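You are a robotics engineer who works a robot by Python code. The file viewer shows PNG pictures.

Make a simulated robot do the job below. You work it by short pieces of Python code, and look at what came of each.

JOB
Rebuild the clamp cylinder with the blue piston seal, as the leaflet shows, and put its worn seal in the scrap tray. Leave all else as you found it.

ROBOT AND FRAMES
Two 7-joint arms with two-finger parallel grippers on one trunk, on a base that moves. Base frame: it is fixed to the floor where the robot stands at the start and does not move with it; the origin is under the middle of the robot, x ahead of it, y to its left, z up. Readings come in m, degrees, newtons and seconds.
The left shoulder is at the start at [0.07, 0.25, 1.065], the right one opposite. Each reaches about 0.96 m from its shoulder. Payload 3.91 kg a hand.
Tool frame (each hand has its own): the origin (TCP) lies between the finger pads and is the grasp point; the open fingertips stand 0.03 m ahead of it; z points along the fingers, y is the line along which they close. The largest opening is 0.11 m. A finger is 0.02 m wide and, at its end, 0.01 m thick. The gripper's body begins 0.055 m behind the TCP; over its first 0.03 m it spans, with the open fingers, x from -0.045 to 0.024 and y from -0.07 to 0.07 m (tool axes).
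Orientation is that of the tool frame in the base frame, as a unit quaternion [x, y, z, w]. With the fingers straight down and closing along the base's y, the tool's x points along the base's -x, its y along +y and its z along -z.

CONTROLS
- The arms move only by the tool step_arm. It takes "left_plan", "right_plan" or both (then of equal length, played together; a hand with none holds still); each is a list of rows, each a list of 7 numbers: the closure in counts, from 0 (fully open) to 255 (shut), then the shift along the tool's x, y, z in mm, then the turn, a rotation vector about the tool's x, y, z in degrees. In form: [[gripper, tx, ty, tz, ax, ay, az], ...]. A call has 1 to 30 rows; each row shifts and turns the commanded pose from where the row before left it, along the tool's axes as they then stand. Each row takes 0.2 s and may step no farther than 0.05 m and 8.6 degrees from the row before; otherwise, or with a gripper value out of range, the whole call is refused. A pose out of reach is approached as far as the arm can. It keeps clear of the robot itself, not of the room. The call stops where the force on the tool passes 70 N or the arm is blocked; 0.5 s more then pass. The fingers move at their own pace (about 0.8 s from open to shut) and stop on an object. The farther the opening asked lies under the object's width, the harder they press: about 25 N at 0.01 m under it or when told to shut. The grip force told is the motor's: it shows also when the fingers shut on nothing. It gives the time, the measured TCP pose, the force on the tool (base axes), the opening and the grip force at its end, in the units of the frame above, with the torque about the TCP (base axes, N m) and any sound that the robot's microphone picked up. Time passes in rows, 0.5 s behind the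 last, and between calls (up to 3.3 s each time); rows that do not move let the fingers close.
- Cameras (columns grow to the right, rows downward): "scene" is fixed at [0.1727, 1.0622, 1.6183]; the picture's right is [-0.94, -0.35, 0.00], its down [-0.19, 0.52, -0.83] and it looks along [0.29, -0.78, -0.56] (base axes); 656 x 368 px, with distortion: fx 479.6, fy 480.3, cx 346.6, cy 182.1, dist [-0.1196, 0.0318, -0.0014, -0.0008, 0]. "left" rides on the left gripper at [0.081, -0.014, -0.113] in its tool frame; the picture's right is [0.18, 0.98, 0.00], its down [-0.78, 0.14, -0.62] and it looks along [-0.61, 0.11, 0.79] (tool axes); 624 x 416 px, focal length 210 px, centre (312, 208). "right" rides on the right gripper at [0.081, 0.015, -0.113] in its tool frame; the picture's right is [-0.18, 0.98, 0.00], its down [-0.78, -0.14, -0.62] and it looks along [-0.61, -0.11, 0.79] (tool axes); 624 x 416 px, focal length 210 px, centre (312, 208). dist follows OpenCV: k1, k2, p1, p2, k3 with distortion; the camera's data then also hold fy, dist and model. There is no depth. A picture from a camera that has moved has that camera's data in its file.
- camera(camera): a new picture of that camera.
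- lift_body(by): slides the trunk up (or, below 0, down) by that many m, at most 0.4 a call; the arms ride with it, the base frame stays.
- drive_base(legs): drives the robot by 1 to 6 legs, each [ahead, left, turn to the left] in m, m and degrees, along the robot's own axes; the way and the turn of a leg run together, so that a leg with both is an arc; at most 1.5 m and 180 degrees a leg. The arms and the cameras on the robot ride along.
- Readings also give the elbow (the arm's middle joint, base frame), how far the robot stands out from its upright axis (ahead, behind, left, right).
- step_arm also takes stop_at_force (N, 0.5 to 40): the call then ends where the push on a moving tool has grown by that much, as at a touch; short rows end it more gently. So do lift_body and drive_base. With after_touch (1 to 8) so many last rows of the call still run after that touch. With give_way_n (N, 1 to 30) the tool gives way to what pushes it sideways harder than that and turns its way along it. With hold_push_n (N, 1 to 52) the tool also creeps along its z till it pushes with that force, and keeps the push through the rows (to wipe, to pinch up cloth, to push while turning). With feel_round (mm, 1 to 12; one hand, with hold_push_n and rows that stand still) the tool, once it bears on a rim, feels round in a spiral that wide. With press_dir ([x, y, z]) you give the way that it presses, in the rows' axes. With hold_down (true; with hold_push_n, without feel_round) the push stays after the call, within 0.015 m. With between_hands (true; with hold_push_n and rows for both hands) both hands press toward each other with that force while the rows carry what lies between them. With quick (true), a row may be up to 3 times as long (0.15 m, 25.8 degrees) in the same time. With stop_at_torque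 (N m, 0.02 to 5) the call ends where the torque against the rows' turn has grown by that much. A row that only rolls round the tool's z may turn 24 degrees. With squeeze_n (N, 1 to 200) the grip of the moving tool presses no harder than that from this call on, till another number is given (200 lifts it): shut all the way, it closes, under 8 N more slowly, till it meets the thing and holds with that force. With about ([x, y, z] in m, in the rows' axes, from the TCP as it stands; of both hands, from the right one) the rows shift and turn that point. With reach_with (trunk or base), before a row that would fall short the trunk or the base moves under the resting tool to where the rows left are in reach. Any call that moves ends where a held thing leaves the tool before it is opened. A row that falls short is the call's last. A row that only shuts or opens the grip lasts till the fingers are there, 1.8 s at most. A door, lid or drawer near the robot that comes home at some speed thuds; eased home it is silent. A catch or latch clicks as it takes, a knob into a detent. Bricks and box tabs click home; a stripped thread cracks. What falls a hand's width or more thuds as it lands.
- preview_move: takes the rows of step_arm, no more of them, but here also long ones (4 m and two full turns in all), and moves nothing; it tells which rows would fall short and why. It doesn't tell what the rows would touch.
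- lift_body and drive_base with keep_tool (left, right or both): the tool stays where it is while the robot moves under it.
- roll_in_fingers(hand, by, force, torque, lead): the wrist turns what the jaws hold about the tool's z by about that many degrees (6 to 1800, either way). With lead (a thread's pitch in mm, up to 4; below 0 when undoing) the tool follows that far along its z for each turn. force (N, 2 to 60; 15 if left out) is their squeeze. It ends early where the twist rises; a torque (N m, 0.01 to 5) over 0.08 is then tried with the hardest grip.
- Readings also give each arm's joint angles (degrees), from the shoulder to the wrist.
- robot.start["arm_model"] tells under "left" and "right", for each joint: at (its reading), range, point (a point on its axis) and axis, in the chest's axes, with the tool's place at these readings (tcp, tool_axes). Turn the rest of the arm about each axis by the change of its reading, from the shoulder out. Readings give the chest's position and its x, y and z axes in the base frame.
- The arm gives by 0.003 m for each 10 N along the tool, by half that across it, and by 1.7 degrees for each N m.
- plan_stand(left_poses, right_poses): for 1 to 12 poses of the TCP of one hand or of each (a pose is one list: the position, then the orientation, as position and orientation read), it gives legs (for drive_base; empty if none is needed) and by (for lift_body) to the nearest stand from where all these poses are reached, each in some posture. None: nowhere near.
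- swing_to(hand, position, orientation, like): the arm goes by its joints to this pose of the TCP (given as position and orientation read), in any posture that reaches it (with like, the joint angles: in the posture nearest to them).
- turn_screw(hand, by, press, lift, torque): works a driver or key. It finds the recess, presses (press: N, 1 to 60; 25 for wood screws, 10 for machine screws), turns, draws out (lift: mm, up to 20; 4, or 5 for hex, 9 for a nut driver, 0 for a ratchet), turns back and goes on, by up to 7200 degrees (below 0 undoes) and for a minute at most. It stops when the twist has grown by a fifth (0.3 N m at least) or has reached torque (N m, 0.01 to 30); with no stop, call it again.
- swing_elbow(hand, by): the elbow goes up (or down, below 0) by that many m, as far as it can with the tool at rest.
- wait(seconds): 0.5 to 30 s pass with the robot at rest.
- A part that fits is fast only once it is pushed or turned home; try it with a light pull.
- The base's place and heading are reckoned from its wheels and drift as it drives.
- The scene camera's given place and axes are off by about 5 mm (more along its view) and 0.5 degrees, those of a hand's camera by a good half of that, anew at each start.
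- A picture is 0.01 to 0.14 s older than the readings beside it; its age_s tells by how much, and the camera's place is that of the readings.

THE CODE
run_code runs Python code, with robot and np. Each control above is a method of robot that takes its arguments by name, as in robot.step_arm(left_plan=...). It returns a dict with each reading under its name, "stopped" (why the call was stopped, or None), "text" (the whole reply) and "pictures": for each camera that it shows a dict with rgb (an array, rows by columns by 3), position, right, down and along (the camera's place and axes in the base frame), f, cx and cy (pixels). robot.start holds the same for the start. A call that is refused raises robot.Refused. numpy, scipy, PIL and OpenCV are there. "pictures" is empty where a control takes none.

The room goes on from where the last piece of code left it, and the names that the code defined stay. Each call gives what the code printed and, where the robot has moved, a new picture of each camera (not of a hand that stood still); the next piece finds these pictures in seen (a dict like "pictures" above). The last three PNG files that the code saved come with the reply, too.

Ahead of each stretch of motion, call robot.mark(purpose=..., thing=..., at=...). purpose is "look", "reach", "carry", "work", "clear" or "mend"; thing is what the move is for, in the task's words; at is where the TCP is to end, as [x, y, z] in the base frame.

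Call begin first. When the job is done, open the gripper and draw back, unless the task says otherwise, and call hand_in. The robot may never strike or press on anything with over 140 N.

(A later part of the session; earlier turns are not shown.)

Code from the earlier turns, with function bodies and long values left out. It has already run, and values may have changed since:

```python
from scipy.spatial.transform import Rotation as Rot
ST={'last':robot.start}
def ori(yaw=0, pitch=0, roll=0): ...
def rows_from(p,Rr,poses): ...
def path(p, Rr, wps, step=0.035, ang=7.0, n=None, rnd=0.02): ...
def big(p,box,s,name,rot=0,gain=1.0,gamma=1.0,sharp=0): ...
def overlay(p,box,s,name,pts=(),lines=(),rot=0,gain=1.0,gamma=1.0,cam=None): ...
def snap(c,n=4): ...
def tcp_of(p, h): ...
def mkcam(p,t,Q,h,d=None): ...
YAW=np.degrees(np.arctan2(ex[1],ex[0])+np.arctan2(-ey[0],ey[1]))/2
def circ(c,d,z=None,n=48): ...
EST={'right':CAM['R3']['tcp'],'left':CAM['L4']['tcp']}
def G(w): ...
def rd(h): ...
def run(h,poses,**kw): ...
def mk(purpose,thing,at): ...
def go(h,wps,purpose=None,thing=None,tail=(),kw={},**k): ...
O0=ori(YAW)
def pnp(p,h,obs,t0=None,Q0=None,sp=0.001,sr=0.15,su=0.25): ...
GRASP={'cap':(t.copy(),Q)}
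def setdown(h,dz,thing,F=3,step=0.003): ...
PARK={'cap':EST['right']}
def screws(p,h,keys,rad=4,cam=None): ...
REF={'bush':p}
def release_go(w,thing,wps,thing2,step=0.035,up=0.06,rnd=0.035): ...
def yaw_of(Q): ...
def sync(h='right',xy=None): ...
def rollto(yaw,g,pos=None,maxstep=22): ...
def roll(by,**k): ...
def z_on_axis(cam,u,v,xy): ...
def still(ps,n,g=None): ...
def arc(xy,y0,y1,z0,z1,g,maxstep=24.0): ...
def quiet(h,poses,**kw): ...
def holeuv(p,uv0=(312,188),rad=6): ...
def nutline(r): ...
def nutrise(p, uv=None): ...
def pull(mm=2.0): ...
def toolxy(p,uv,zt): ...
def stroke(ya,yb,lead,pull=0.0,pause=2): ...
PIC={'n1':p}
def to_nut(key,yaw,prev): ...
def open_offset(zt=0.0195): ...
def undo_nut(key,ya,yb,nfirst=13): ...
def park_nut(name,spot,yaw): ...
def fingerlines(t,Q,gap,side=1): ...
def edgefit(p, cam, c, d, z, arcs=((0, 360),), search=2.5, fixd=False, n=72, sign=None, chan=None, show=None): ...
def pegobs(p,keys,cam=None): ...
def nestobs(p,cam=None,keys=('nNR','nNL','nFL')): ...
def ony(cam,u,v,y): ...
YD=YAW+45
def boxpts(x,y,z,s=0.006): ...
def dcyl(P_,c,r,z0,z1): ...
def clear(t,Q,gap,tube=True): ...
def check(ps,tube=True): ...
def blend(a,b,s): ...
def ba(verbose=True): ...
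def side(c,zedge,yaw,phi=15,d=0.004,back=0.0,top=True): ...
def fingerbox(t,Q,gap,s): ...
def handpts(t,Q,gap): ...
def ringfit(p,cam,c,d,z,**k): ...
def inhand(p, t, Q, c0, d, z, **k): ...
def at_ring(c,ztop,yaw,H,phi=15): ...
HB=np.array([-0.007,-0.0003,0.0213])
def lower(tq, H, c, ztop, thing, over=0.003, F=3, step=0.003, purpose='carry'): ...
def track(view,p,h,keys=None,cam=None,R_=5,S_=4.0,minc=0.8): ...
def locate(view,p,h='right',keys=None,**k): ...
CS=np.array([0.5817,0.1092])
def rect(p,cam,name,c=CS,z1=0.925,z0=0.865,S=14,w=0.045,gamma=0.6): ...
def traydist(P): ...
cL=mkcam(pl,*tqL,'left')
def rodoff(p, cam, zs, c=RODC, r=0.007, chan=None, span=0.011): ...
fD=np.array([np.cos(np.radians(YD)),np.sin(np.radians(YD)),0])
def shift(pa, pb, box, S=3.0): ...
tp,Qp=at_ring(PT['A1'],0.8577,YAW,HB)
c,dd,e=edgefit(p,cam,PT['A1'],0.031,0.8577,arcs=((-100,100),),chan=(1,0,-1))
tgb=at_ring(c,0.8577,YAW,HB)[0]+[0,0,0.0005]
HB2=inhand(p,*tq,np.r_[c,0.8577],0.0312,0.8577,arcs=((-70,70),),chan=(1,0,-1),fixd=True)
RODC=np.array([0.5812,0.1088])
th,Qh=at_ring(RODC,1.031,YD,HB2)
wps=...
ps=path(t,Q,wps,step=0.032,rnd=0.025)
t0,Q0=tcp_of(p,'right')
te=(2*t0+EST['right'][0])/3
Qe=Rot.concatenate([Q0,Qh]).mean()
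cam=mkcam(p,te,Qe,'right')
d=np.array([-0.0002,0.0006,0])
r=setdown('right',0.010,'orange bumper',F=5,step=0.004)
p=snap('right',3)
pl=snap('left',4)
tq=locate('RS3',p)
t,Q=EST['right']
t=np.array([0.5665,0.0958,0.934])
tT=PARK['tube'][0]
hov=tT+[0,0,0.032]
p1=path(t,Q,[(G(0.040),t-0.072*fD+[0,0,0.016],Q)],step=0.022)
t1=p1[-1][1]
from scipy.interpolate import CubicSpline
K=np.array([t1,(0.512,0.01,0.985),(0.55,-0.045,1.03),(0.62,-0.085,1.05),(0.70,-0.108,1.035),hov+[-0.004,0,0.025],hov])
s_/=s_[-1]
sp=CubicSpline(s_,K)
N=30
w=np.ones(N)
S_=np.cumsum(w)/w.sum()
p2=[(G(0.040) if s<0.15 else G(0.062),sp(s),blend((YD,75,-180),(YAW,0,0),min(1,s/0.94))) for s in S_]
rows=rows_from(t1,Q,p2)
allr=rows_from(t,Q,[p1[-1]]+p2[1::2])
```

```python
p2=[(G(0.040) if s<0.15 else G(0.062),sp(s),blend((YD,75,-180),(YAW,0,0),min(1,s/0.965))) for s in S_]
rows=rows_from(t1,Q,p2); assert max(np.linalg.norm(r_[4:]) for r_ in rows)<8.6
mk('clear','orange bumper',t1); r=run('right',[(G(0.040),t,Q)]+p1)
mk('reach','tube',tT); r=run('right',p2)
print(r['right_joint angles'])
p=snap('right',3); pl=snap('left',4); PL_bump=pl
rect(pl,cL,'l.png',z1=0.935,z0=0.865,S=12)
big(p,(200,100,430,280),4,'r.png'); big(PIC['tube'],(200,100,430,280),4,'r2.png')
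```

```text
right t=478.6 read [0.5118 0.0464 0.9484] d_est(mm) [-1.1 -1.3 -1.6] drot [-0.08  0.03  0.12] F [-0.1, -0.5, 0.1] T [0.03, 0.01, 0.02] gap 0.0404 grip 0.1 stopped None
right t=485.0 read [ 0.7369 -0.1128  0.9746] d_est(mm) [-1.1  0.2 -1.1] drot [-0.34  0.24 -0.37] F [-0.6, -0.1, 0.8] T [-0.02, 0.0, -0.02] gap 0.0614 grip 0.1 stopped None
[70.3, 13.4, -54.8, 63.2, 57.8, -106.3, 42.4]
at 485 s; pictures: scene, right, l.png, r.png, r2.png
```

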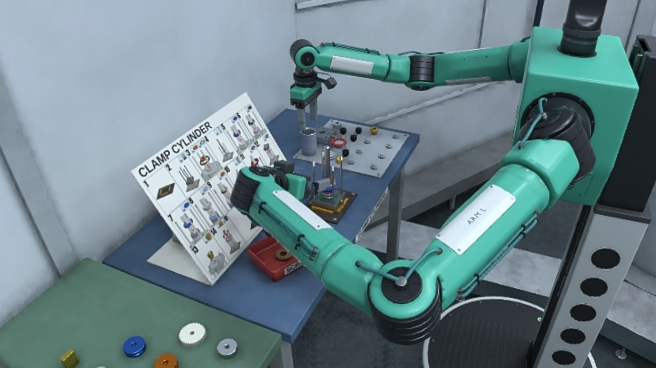

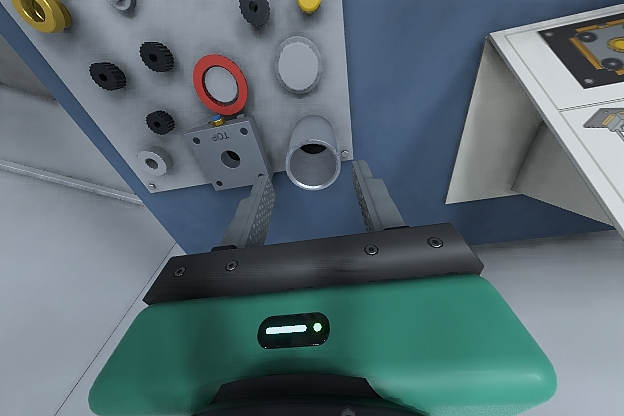

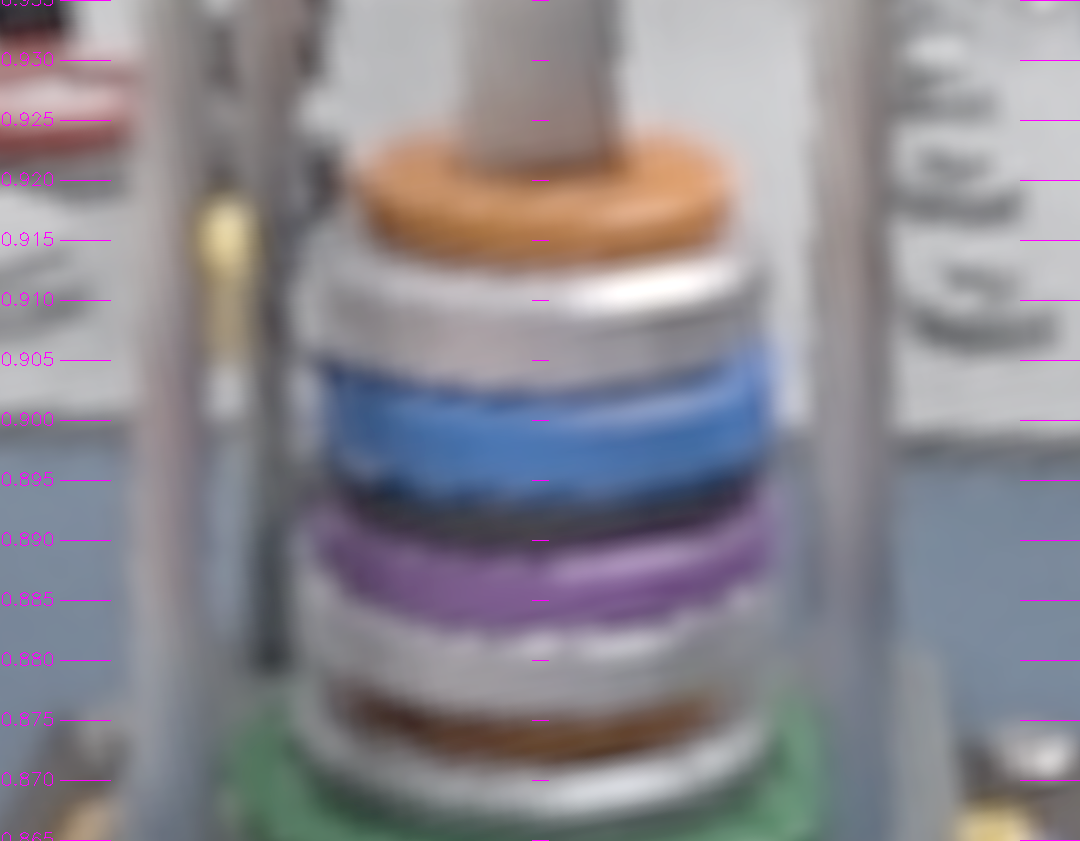

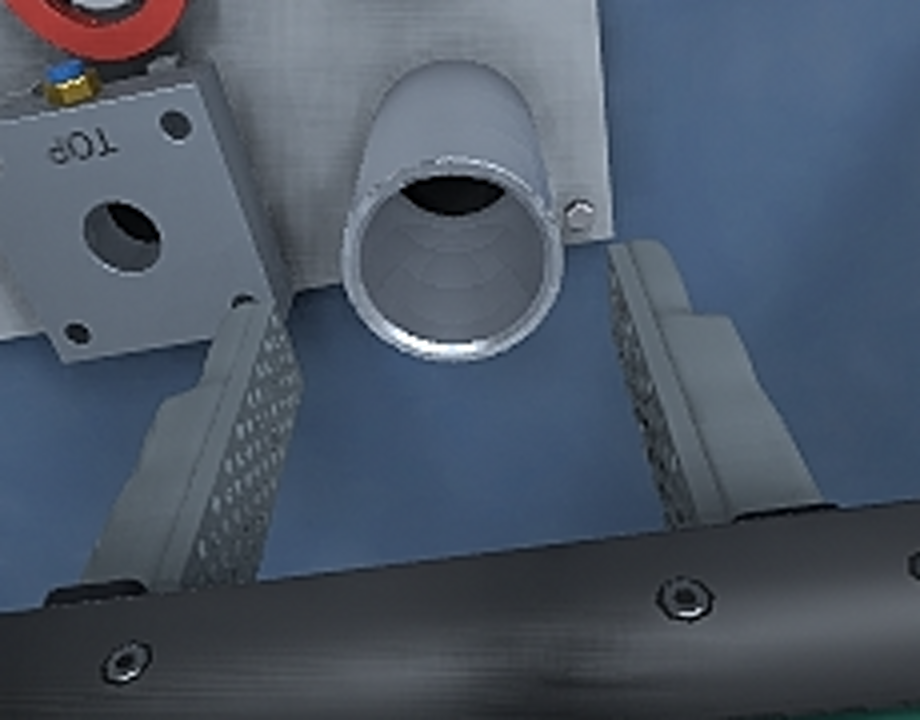

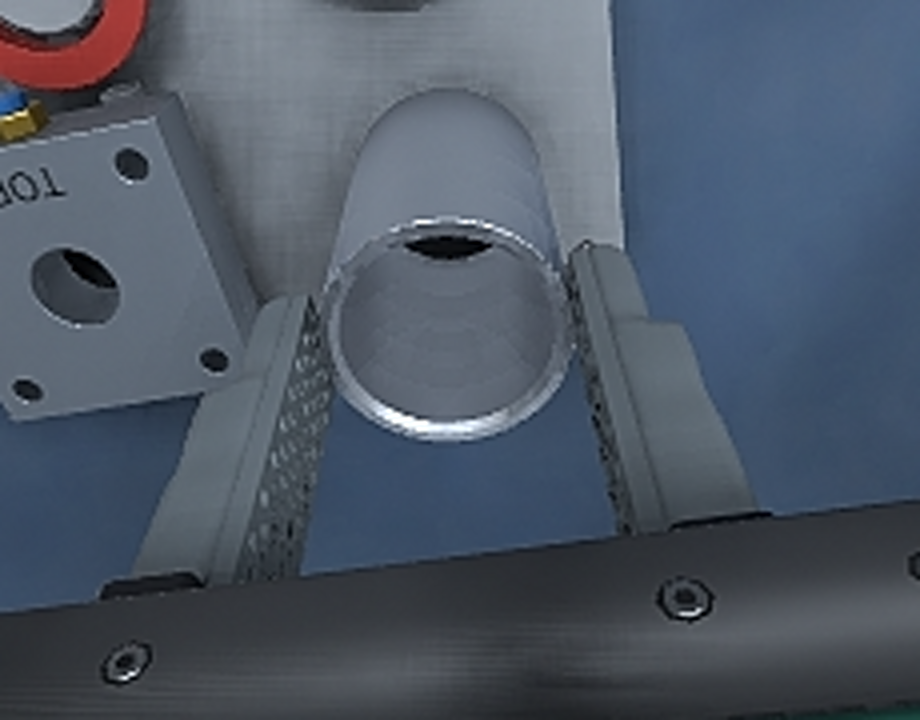

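```python
def here(p,h='right',w=2):
    t0,Q0=tcp_of(p,h); te=(w*t0+EST[h][0])/(w+1); Qe=Rot.concatenate([Q0]*w+[EST[h][1]]).mean(); return te,Qe
def rimfit(p,cam,c,d,zs,**k):
    for z in zs:
        cc,dd,e=edgefit(p,cam,c,d,z,**k); print('   z',round(z,4),cc,round(dd,4),round(e,2))
te,Qe=here(p); cam=mkcam(p,te,Qe,'right'); print(te,(Qe*O0.inv()).as_rotvec(degrees=True))
obs=pegobs(p,['C1'],cam)+screws(p,'right',['bFL','bFR'],4,cam); print(obs)
tq=pnp(p,'right',obs,te,Qe); cam=mkcam(p,*tq,'right')
rimfit(p,cam,tT,0.048,(0.922,0.924,0.926),arcs=((-110,110),))
# the same fit in the picture taken when it was set down, in tool axes
tcamT=mkcam(PIC['tube'],tT,O0,'right'); rimfit(PIC['tube'],tcamT,tT,0.048,(0.922,0.924,0.926),arcs=((-60,60),(120,240)))
c,dd,e=edgefit(p,cam,tT,0.048,0.924,arcs=((-110,110),))
overlay(p,(270,105,360,200),9,'r.png',lines=[circ(c,dd,0.924),circ(c,dd,0.845)],cam=cam)
```

```text
[ 0.7371 -0.1131  0.9746] [-0.2072  0.1759 -0.1814]
doubt C1 0.03621583895667263 0.17480142259240236
[('bFL', (np.float64(344.83854190573317), np.float64(151.61551797236598))), ('bFR', (np.float64(149.99735295969418), np.float64(185.57764705607784)))]
pnp d(mm) [ 1.66 -1.14 -1.29] drot [ 0.11 -0.06 -0.06] sd [0.48 0.46 0.63] res [-0.2  0.1  0.1 -0.1]
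   z 0.922 [ 0.7399 -0.1138] 0.0474 0.1
   z 0.924 [ 0.7389 -0.1136] 0.0468 0.09
   z 0.926 [ 0.7379 -0.1133] 0.0462 0.09
   z 0.922 [ 0.7392 -0.1135] 0.0473 0.09
   z 0.924 [ 0.738  -0.1132] 0.0466 0.09
   z 0.926 [ 0.7368 -0.113 ] 0.0459 0.1
at 485 s; pictures: r.png
```

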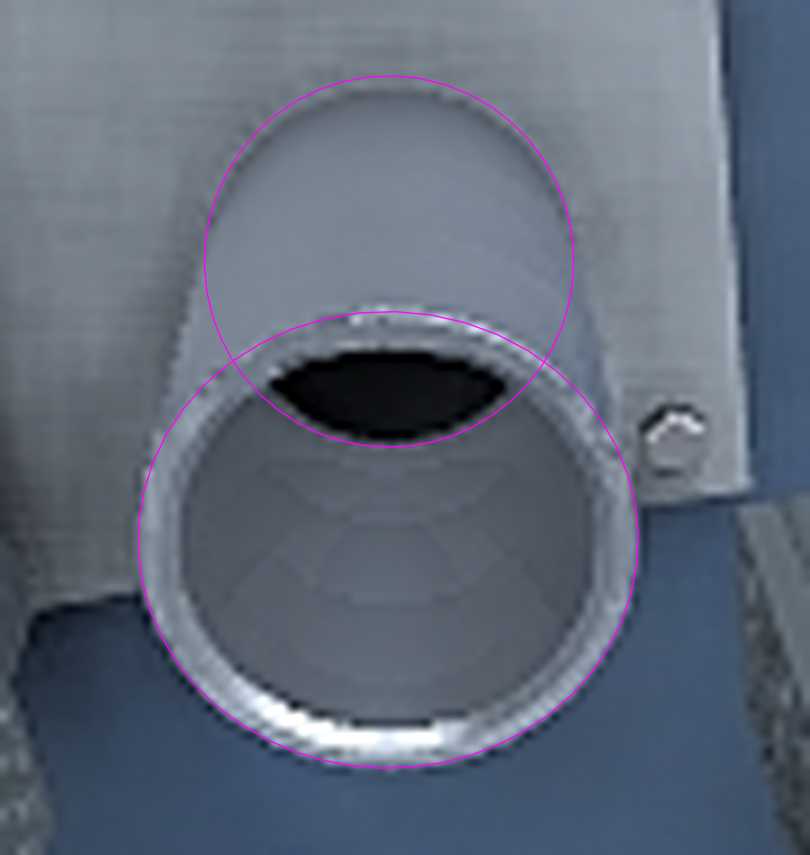

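```python
EST['right']=(te.copy(),O0)
tg=np.array([te[0]+0.0005,te[1]+0.0005,0.9443])
r=go('right',[(G(0.060),tg,O0)],'reach','tube',step=0.012,tail=(255,255))
p=snap('right',3); REF['tube2']=p
print(shift(PIC['tube'],p,(284,152,342,212)))
camt=mkcam(p,tT,O0,'right'); rimfit(p,camt,tT,0.047,(0.922,0.9235,0.925),arcs=((-60,60),(120,240)))
big(p,(240,110,390,230),6,'r.png')
```

```text
right t=487.1 read [ 0.7374 -0.1128  0.9431] d_est(mm) [-0.2 -0.2 -1.2] drot [-0.23  0.12 -0.37] F [0.2, 0.1, 0.4] T [-0.02, -0.05, -0.04] gap 0.0472 grip 25.1 stopped None
(array([0.2, 0.4]), np.float64(0.906))
   z 0.922 [ 0.7396 -0.1136] 0.0472 0.12
   z 0.9235 [ 0.7387 -0.1134] 0.0466 0.1
   z 0.925 [ 0.7378 -0.1132] 0.0461 0.1
at 487 s; pictures: scene, right, r.png
```

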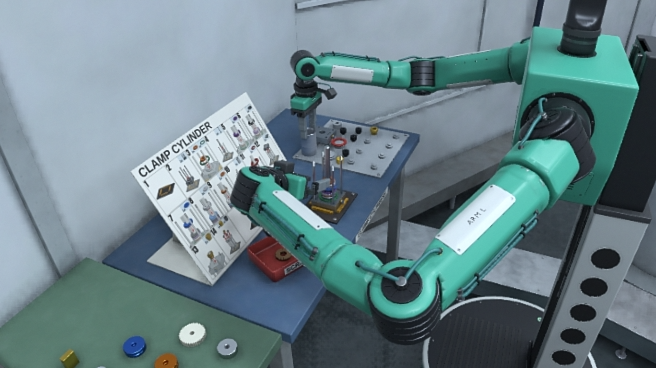

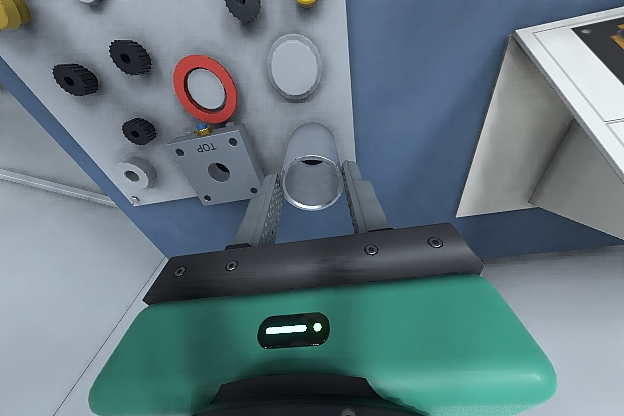

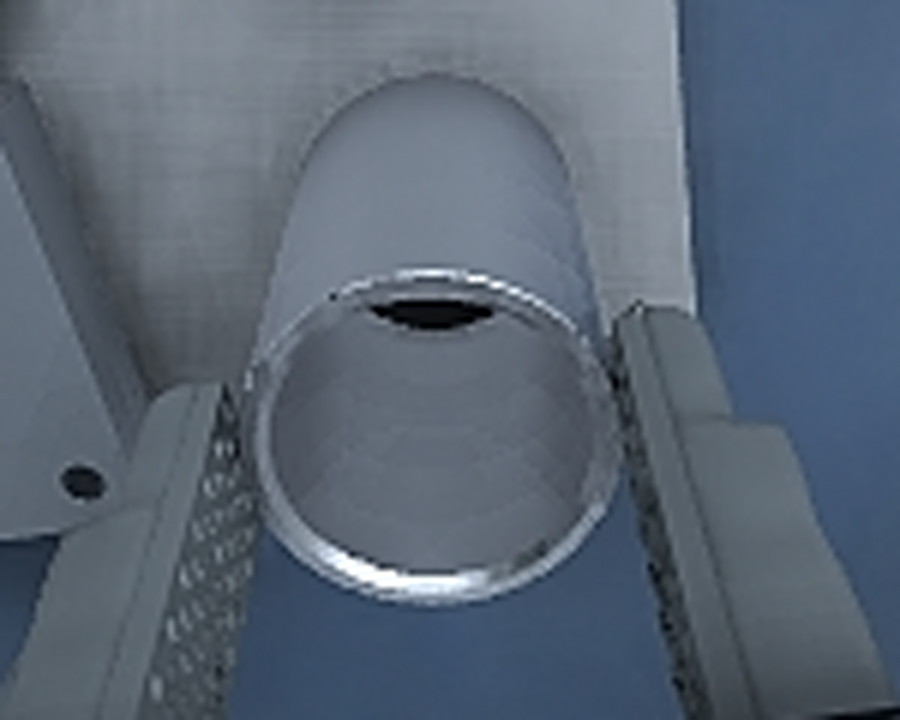

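```python
t,Q=EST['right']; t=np.r_[t[:2],0.9437]; EST['right']=(t,Q)
CC=np.array([0.5812,0.1093])
wps=[(255,t+[0,0,0.07],O0),(255,np.array([0.66,-0.02,1.135]),O0),(255,np.r_[CC,1.165],O0),(255,np.r_[CC,1.09],O0),(255,np.r_[CC,1.021],O0)]
ps=path(t,Q,wps,step=0.032,rnd=0.03); check(ps[3:],False)
for g,a,b in ps:
    dd=np.linalg.norm(a[:2]-CC)
    if dd<0.075: print(a.round(4),'bottom',round(a[2]-0.099,4),'dist',round(dd,4))
```

```text
{'f_rod': (12, 13), 'f_tie': (15, 14)}
[0.6122 0.0584 1.1532] bottom 1.0542 dist 0.0596
[0.596  0.085  1.1594] bottom 1.0604 dist 0.0284
[0.5844 0.1041 1.1549] bottom 1.0559 dist 0.0061
[0.5812 0.1093 1.1305] bottom 1.0315 dist 0.0
[0.5812 0.1093 1.0988] bottom 0.9998 dist 0.0
[0.5812 0.1093 1.067 ] bottom 0.968 dist 0.0
[0.5812 0.1093 1.0353] bottom 0.9363 dist 0.0
[0.5812 0.1093 1.021 ] bottom 0.922 dist 0.0
at 487 s; pictures: none, as the robot has not moved
```

```python
wps[-1]=(255,np.r_[CC,1.0225],O0)
ps=path(t,Q,wps,step=0.028,rnd=0.03)
mk('carry','tube',np.r_[CC,0.9685]); r=run('right',ps)
p=snap('right',4); pl=snap('left',4); PIC['tube_h2']=p
te,Qe=here(p); print(te,(Qe*O0.inv()).as_rotvec(degrees=True))
tq=locate('R11',p)
print(shift(REF['tube2'],p,(284,152,342,212)))
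cam=mkcam(p,*tq,'right')
rect(pl,cL,'l.png',z1=1.01,z0=0.885,S=8); overlay(p,(240,70,390,230),6,'r.png',lines=[circ(CS,0.0385,0.906),circ(tq[0],0.047,tq[0][2]-0.0987)],cam=cam)
```

```text
right t=491.8 read [0.5826 0.1104 1.0228] d_est(mm) [1.4 1.1 0.3] drot [-0.22  0.24 -0.37] F [-0.6, 0.0, -1.4] T [0.01, 0.0, 0.02] gap 0.0472 grip 25.0 stopped None
[0.5819 0.1101 1.0226] [-0.1389  0.1465 -0.1687]
tracked ['nFL', 'nNL', 'nNR']
pnp d(mm) [-0.23 -0.14 -0.91] drot [-0.   -0.   -0.02] sd [0.44 0.45 0.65] res [-0.1  0.1 -0.1 -0.   0.2 -0. ]
  true-est mm [ 0.3  0.5 -0.8] rot [-0.11  0.11 -0.14]
(array([-0.3, -0. ]), np.float64(0.479))
at 492 s; pictures: scene, right, l.png, r.png
```

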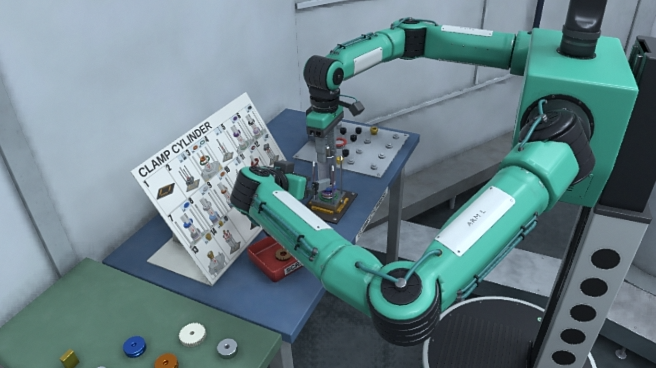

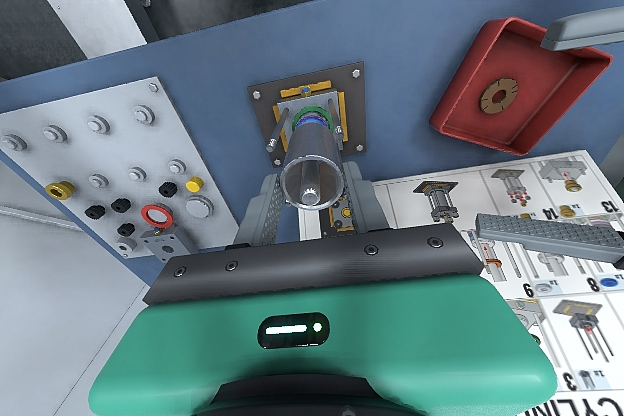

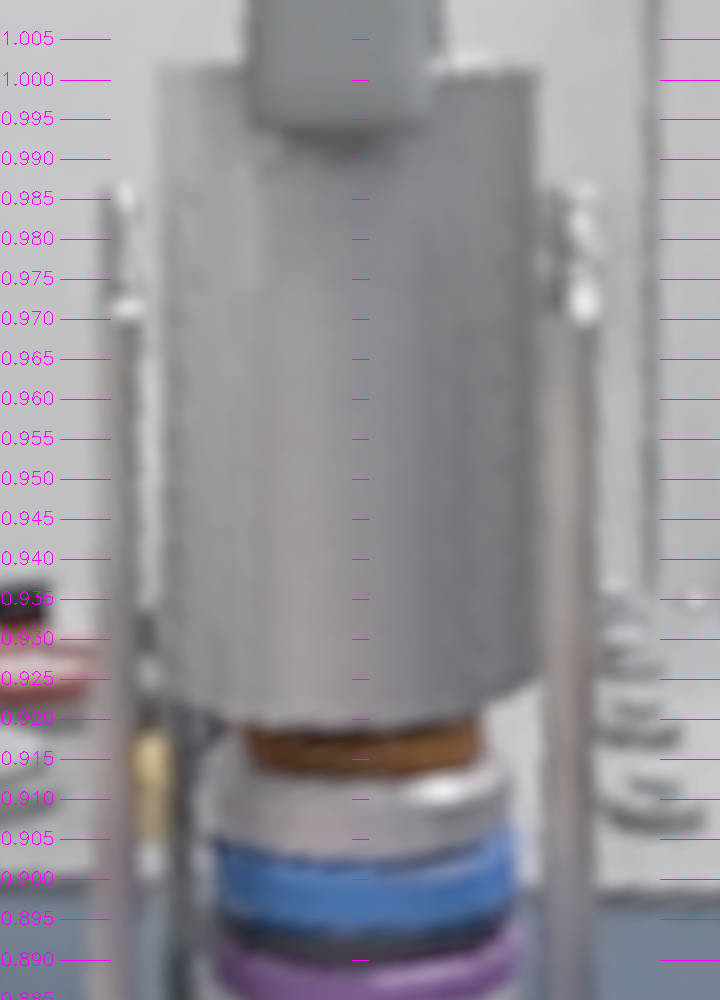

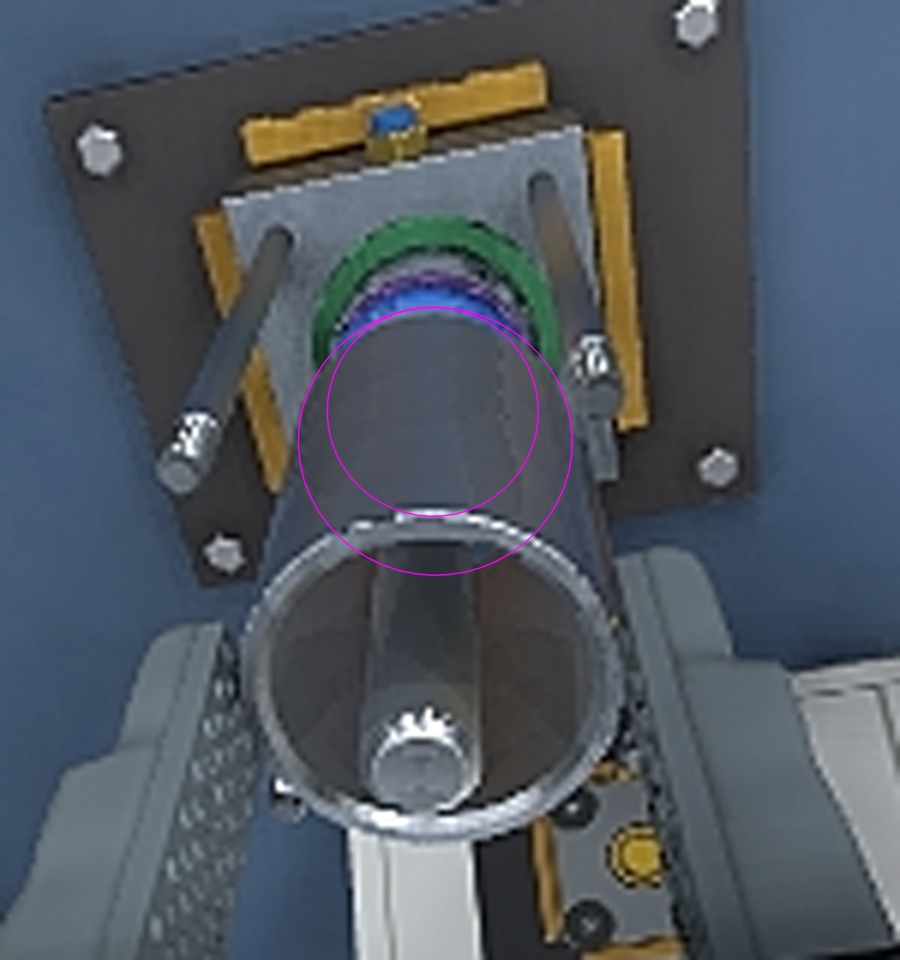

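```python
print('TCP',tq[0])
print('tube top (right)'); rimfit(p,cam,tq[0],0.047,(tq[0][2]-0.0205,),arcs=((-60,60),(120,240)))
print('tube low (right)'); rodoff(p,cam,np.arange(0.925,0.94,0.001),c=CS,r=0.0238,span=0.03)
print('tube mid (right)'); rodoff(p,cam,np.arange(0.96,0.975,0.001),c=CS,r=0.0238,span=0.03)
print('rod (right)'); rodoff(p,cam,np.arange(1.0,1.014,0.001),c=CS)
print('green',edgefit(p,cam,CS,0.052,0.871,arcs=((100,260),),chan=(-1,2,-1)))
print('tube (left)'); rodoff(pl,cL,np.arange(0.99,0.999,0.001),c=CS,r=0.0238,span=0.03); rodoff(pl,cL,np.arange(0.94,0.96,0.001),c=CS,r=0.0238,span=0.03)
print('rod (left)'); rodoff(PL_bump,cL,np.arange(0.93,0.96,0.001),c=CS)
rect(p,cam,'r.png',c=CS,z1=1.03,z0=0.83,S=5,gamma=0.8)
```

```text
TCP [0.5815 0.1098 1.0217]
tube top (right)
   z 1.0012 [0.5819 0.1095] 0.0475 0.09
tube low (right)
  edges mm -26.6 24.35 mid -1.12 lat [-0.25 -0.97]
tube mid (right)
  edges mm -22.6 24.6 mid 1.0 lat [-0.25 -0.97]
rod (right)
  edges mm -6.2 7.85 mid 0.82 lat [-0.25 -0.97]
green (array([0.5806, 0.11  ]), np.float64(0.050282015827898346), 0.09224207667785958)
tube (left)
  edges mm -25.4 22.2 mid -1.6 lat [-1.   -0.01]
  edges mm -25.0 22.7 mid -1.15 lat [-1.   -0.01]
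rod (left)
  edges mm -6.55 6.9 mid 0.17 lat [-1.   -0.01]
at 492 s; pictures: r.png
```

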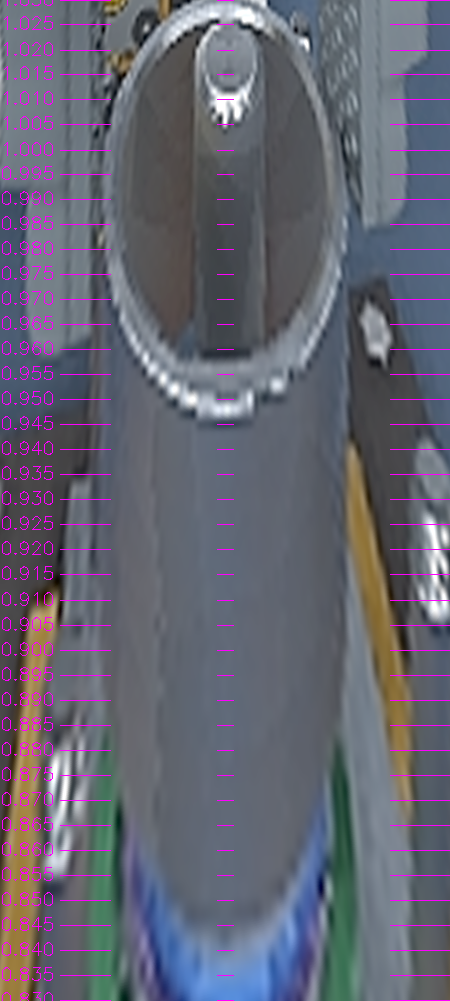

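```python
t=np.array([0.5817,0.1098,1.0222]); EST['right']=(t.copy(),O0); d=np.array([-0.0011,-0.0003,0])
r=go('right',[(255,t+d-[0,0,0.003],O0),(255,np.r_[(t+d)[:2],0.9665],O0)],step=0.005,rnd=0,kw=dict(stop_at_force=6))
if r['stopped']: EST['right']=(np.r_[(t+d)[:2],rd('right')[0][2]],O0)
p=snap('right',4); pl=snap('left',4)
tq=locate('R11',p); print(tq[0])
rect(pl,cL,'l.png',z1=0.99,z0=0.855,S=7); big(p,(240,70,390,230),6,'r.png'); big(REF['tube1'],(240,70,390,230),6,'r2.png')
```

```text
right t=494.6 read [0.5805 0.1086 0.9692] d_est(mm) [-0.1 -0.9  2.7] drot [-0.11  0.   -0.25] F [0.6, -0.3, 2.5] T [-0.04, -0.04, -0.01] gap 0.0472 grip 25.3 stopped None
tracked ['nFL', 'nNL', 'nNR']
pnp d(mm) [-0.24 -0.17 -0.01] drot [-0.02  0.03 -0.01] sd [0.33 0.35 0.47] res [ 0.  -0.1  0.   0.1 -0.1 -0. ]
  true-est mm [-0.2 -0.4  1.7] rot [-0.09  0.06 -0.15]
[0.5804 0.1091 0.9682]
at 495 s; pictures: scene, right, l.png, r.png, r2.png
```

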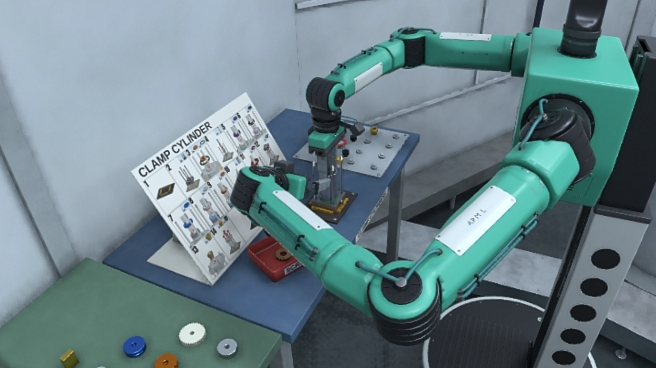

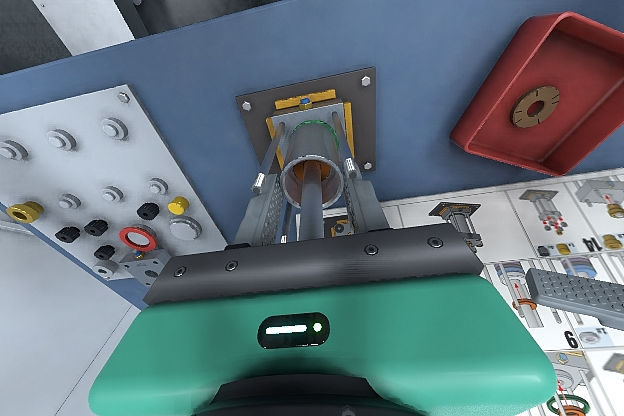

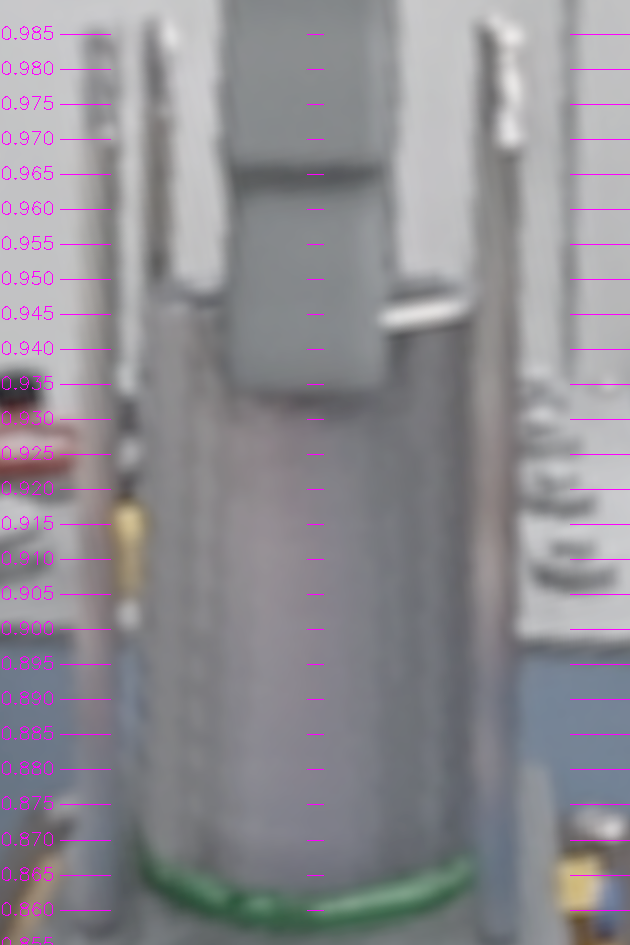

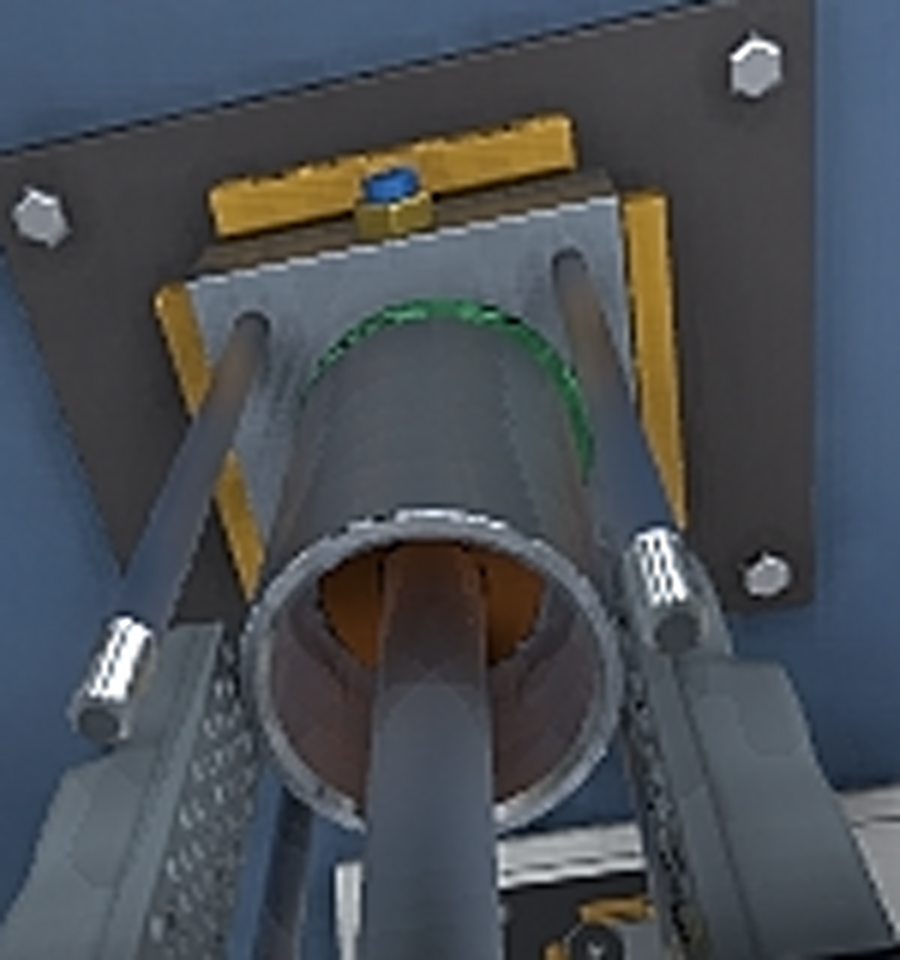

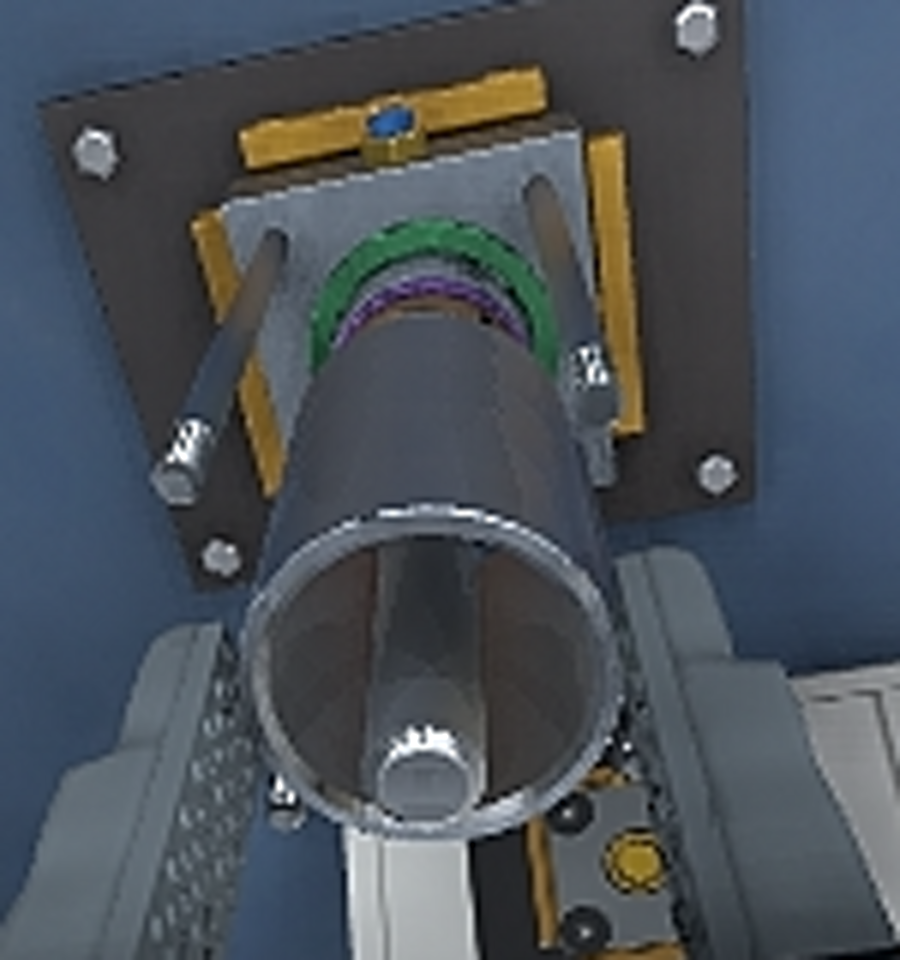

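```python
p0=REF['tube0']; sv=EST['right']; EST['right']=(np.array([0.5808,0.1096,0.9685]),O0); tq0=locate('R11',p0); EST['right']=sv
print(tq0[0],tq[0])
for P_,T_ in ((p0,tq0),(p,tq)):
    rimfit(P_,mkcam(P_,*T_,'right'),CS,0.047,(0.947,0.9485),arcs=((-60,-25),(25,60),(120,240)))
big(p0,(240,70,390,230),6,'r2.png')
print(PARK['red'][0],GRASP['red'][0])
big(REF['red0'],(240,90,390,230),6,'r.png'); big(PIC['red'],(240,90,390,230),6,'r3.png')
```

```text
tracked ['nFL', 'nNL', 'nNR']
pnp d(mm) [-0.41  0.31 -0.84] drot [0.01 0.01 0.03] sd [0.33 0.35 0.48] res [ 0.  -0.  -0.1 -0.   0.1  0. ]
  true-est mm [ 0.1  0.7 -0.5] rot [-0.01  0.01  0.07]
[0.5809 0.1103 0.968 ] [0.5804 0.1091 0.9682]
   z 0.947 [0.5811 0.1099] 0.0479 0.1
   z 0.9485 [0.5803 0.1102] 0.0473 0.1
   z 0.947 [0.5812 0.1086] 0.0477 0.08
   z 0.9485 [0.5803 0.1089] 0.0472 0.08
[ 0.6661 -0.1849  0.8869] [0.5812 0.1094 0.9776]
at 495 s; pictures: r2.png, r.png, r3.png
```

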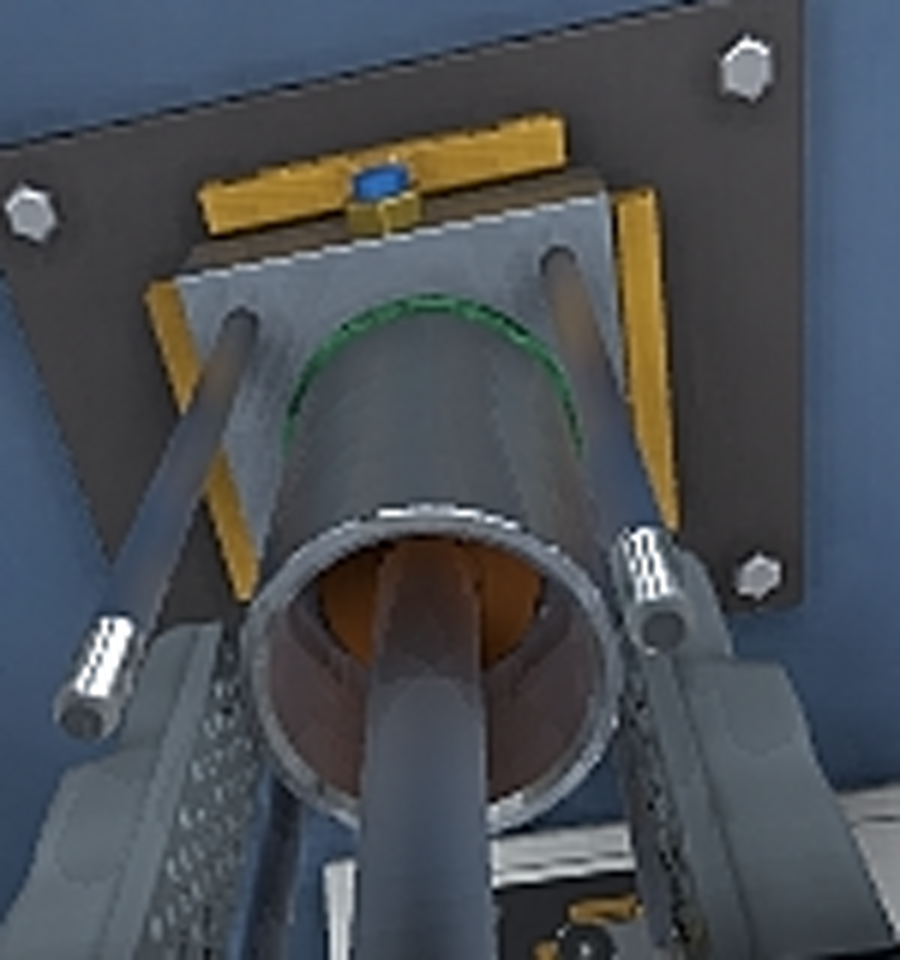

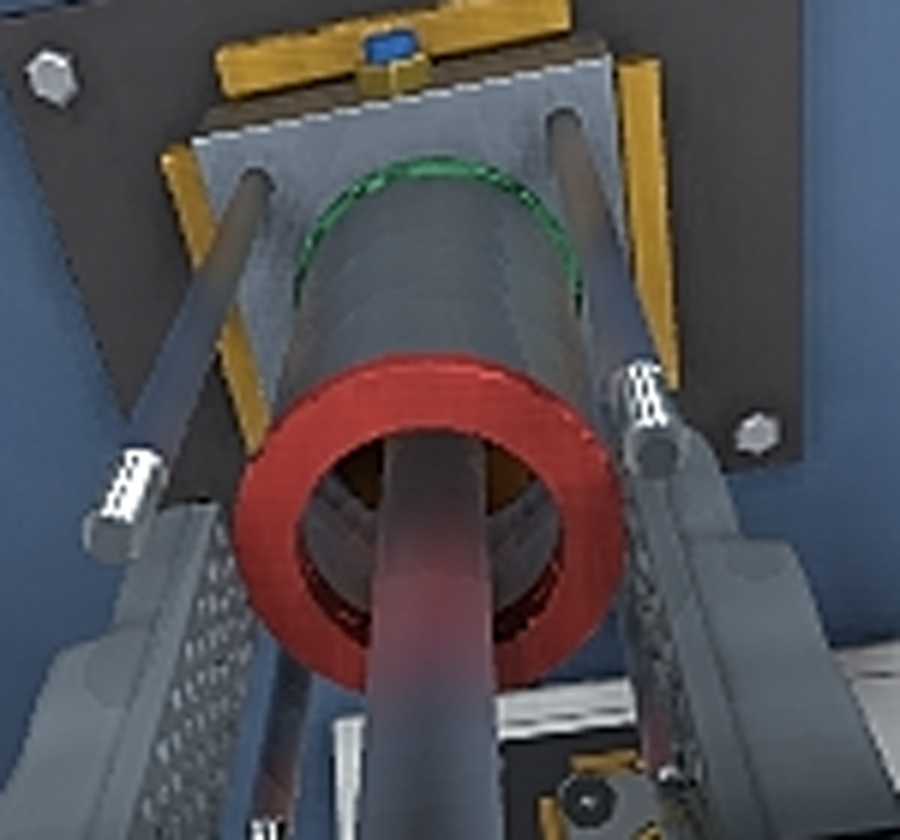

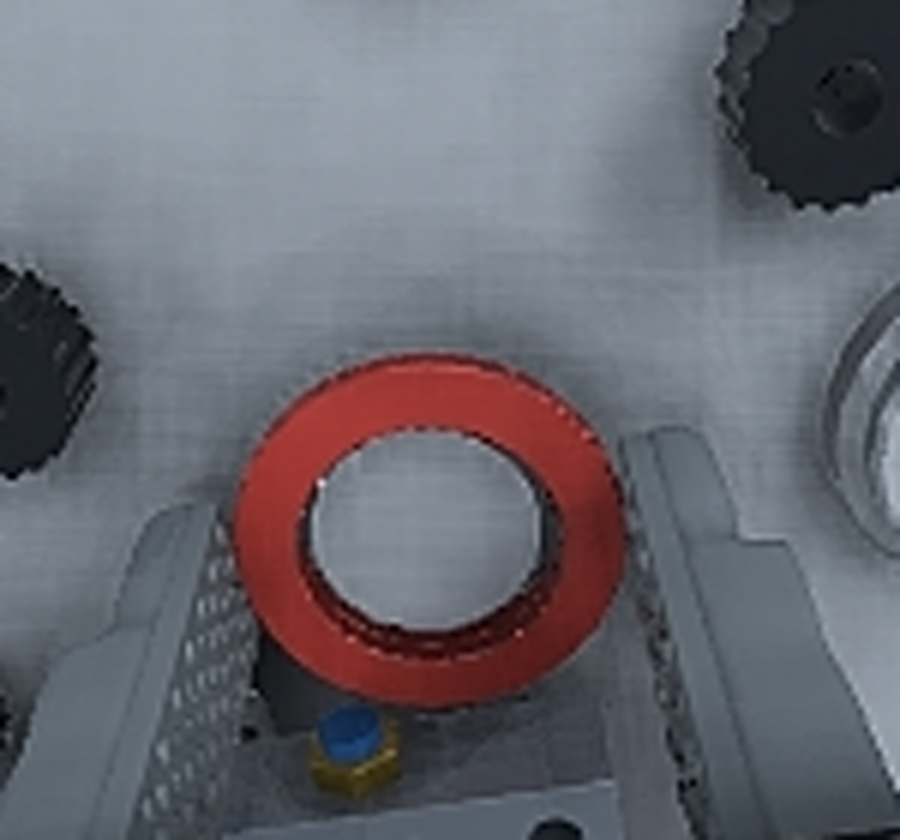

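```python
t=np.array([0.5805,0.1091,0.9683]); EST['right']=(np.r_[t[:2],0.9668],O0)
tR=PARK['red'][0]
mk('clear','tube',t+[0,0,0.1]); run('right',[(G(0.062),t,O0)])
wps=[(G(0.062),t+[0,0,0.115],O0),(G(0.062),np.array([0.635,-0.07,1.03]),O0),(G(0.062),tR+[0,0.004,0.06],O0),(G(0.062),tR+[0,0,0.018],O0)]
ps=path(t,O0,wps,step=0.034,rnd=0.03); check(ps[2:],False)
mk('reach','red ring',tR); r=run('right',ps)
p=snap('right',3); te,Qe=here(p); cam=mkcam(p,te,Qe,'right'); print(te,(Qe*O0.inv()).as_rotvec(degrees=True))
obs=pegobs(p,['B1','B2','B3','A2','A3'],cam); tq=pnp(p,'right',obs,te,Qe); cam=mkcam(p,*tq,'right'); print(tq[0])
rimfit(p,cam,tR,0.0495,(0.861,0.862,0.863),chan=(1,-0.5,-0.5),arcs=((-110,110),))
rimfit(PIC['red'],mkcam(PIC['red'],tR,O0,'right'),tR,0.0495,(0.861,0.862,0.863),chan=(1,-0.5,-0.5),arcs=((-80,80),))
big(p,(240,90,390,230),6,'r.png')
pl=snap('left',4); rect(pl,cL,'l.png',z1=0.99,z0=0.855,S=7); PL_tube=pl
```

```text
right t=495.4 read [0.5792 0.1088 0.9682] d_est(mm) [-1.3 -0.3 -0.1] drot [-0.23  0.01 -0.25] F [0.6, 1.1, 0.5] T [-0.01, -0.03, -0.04] gap 0.0616 grip 0.0 stopped None
{'f_rod': (25, 0), 'f_table': (38, 13)}
right t=499.0 read [ 0.6649 -0.1859  0.9049] d_est(mm) [-1.2 -1.   0. ] drot [-0.22  0.24 -0.14] F [0.0, -0.6, 0.3] T [0.01, -0.01, 0.0] gap 0.0616 grip 0.0 stopped None
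[ 0.6649 -0.1855  0.9047] [-0.1546  0.1741 -0.1603]
pnp d(mm) [-0.49 -0.02 -0.07] drot [-0.01 -0.17  0.06] sd [0.16 0.21 0.4 ] res [ 0.7 -0.4 -0.2  0.3 -0.1 -0.6  0.   0.5 -0.2 -0.1]
[ 0.6644 -0.1855  0.9047]
   z 0.861 [ 0.6674 -0.1863] 0.0496 0.08
   z 0.862 [ 0.6668 -0.1862] 0.0492 0.08
   z 0.863 [ 0.6663 -0.1861] 0.0489 0.09
   z 0.861 [ 0.6668 -0.1853] 0.0492 0.02
   z 0.862 [ 0.6662 -0.1852] 0.0489 0.02
   z 0.863 [ 0.6656 -0.185 ] 0.0485 0.02
at 499 s; pictures: scene, right, r.png, l.png
```

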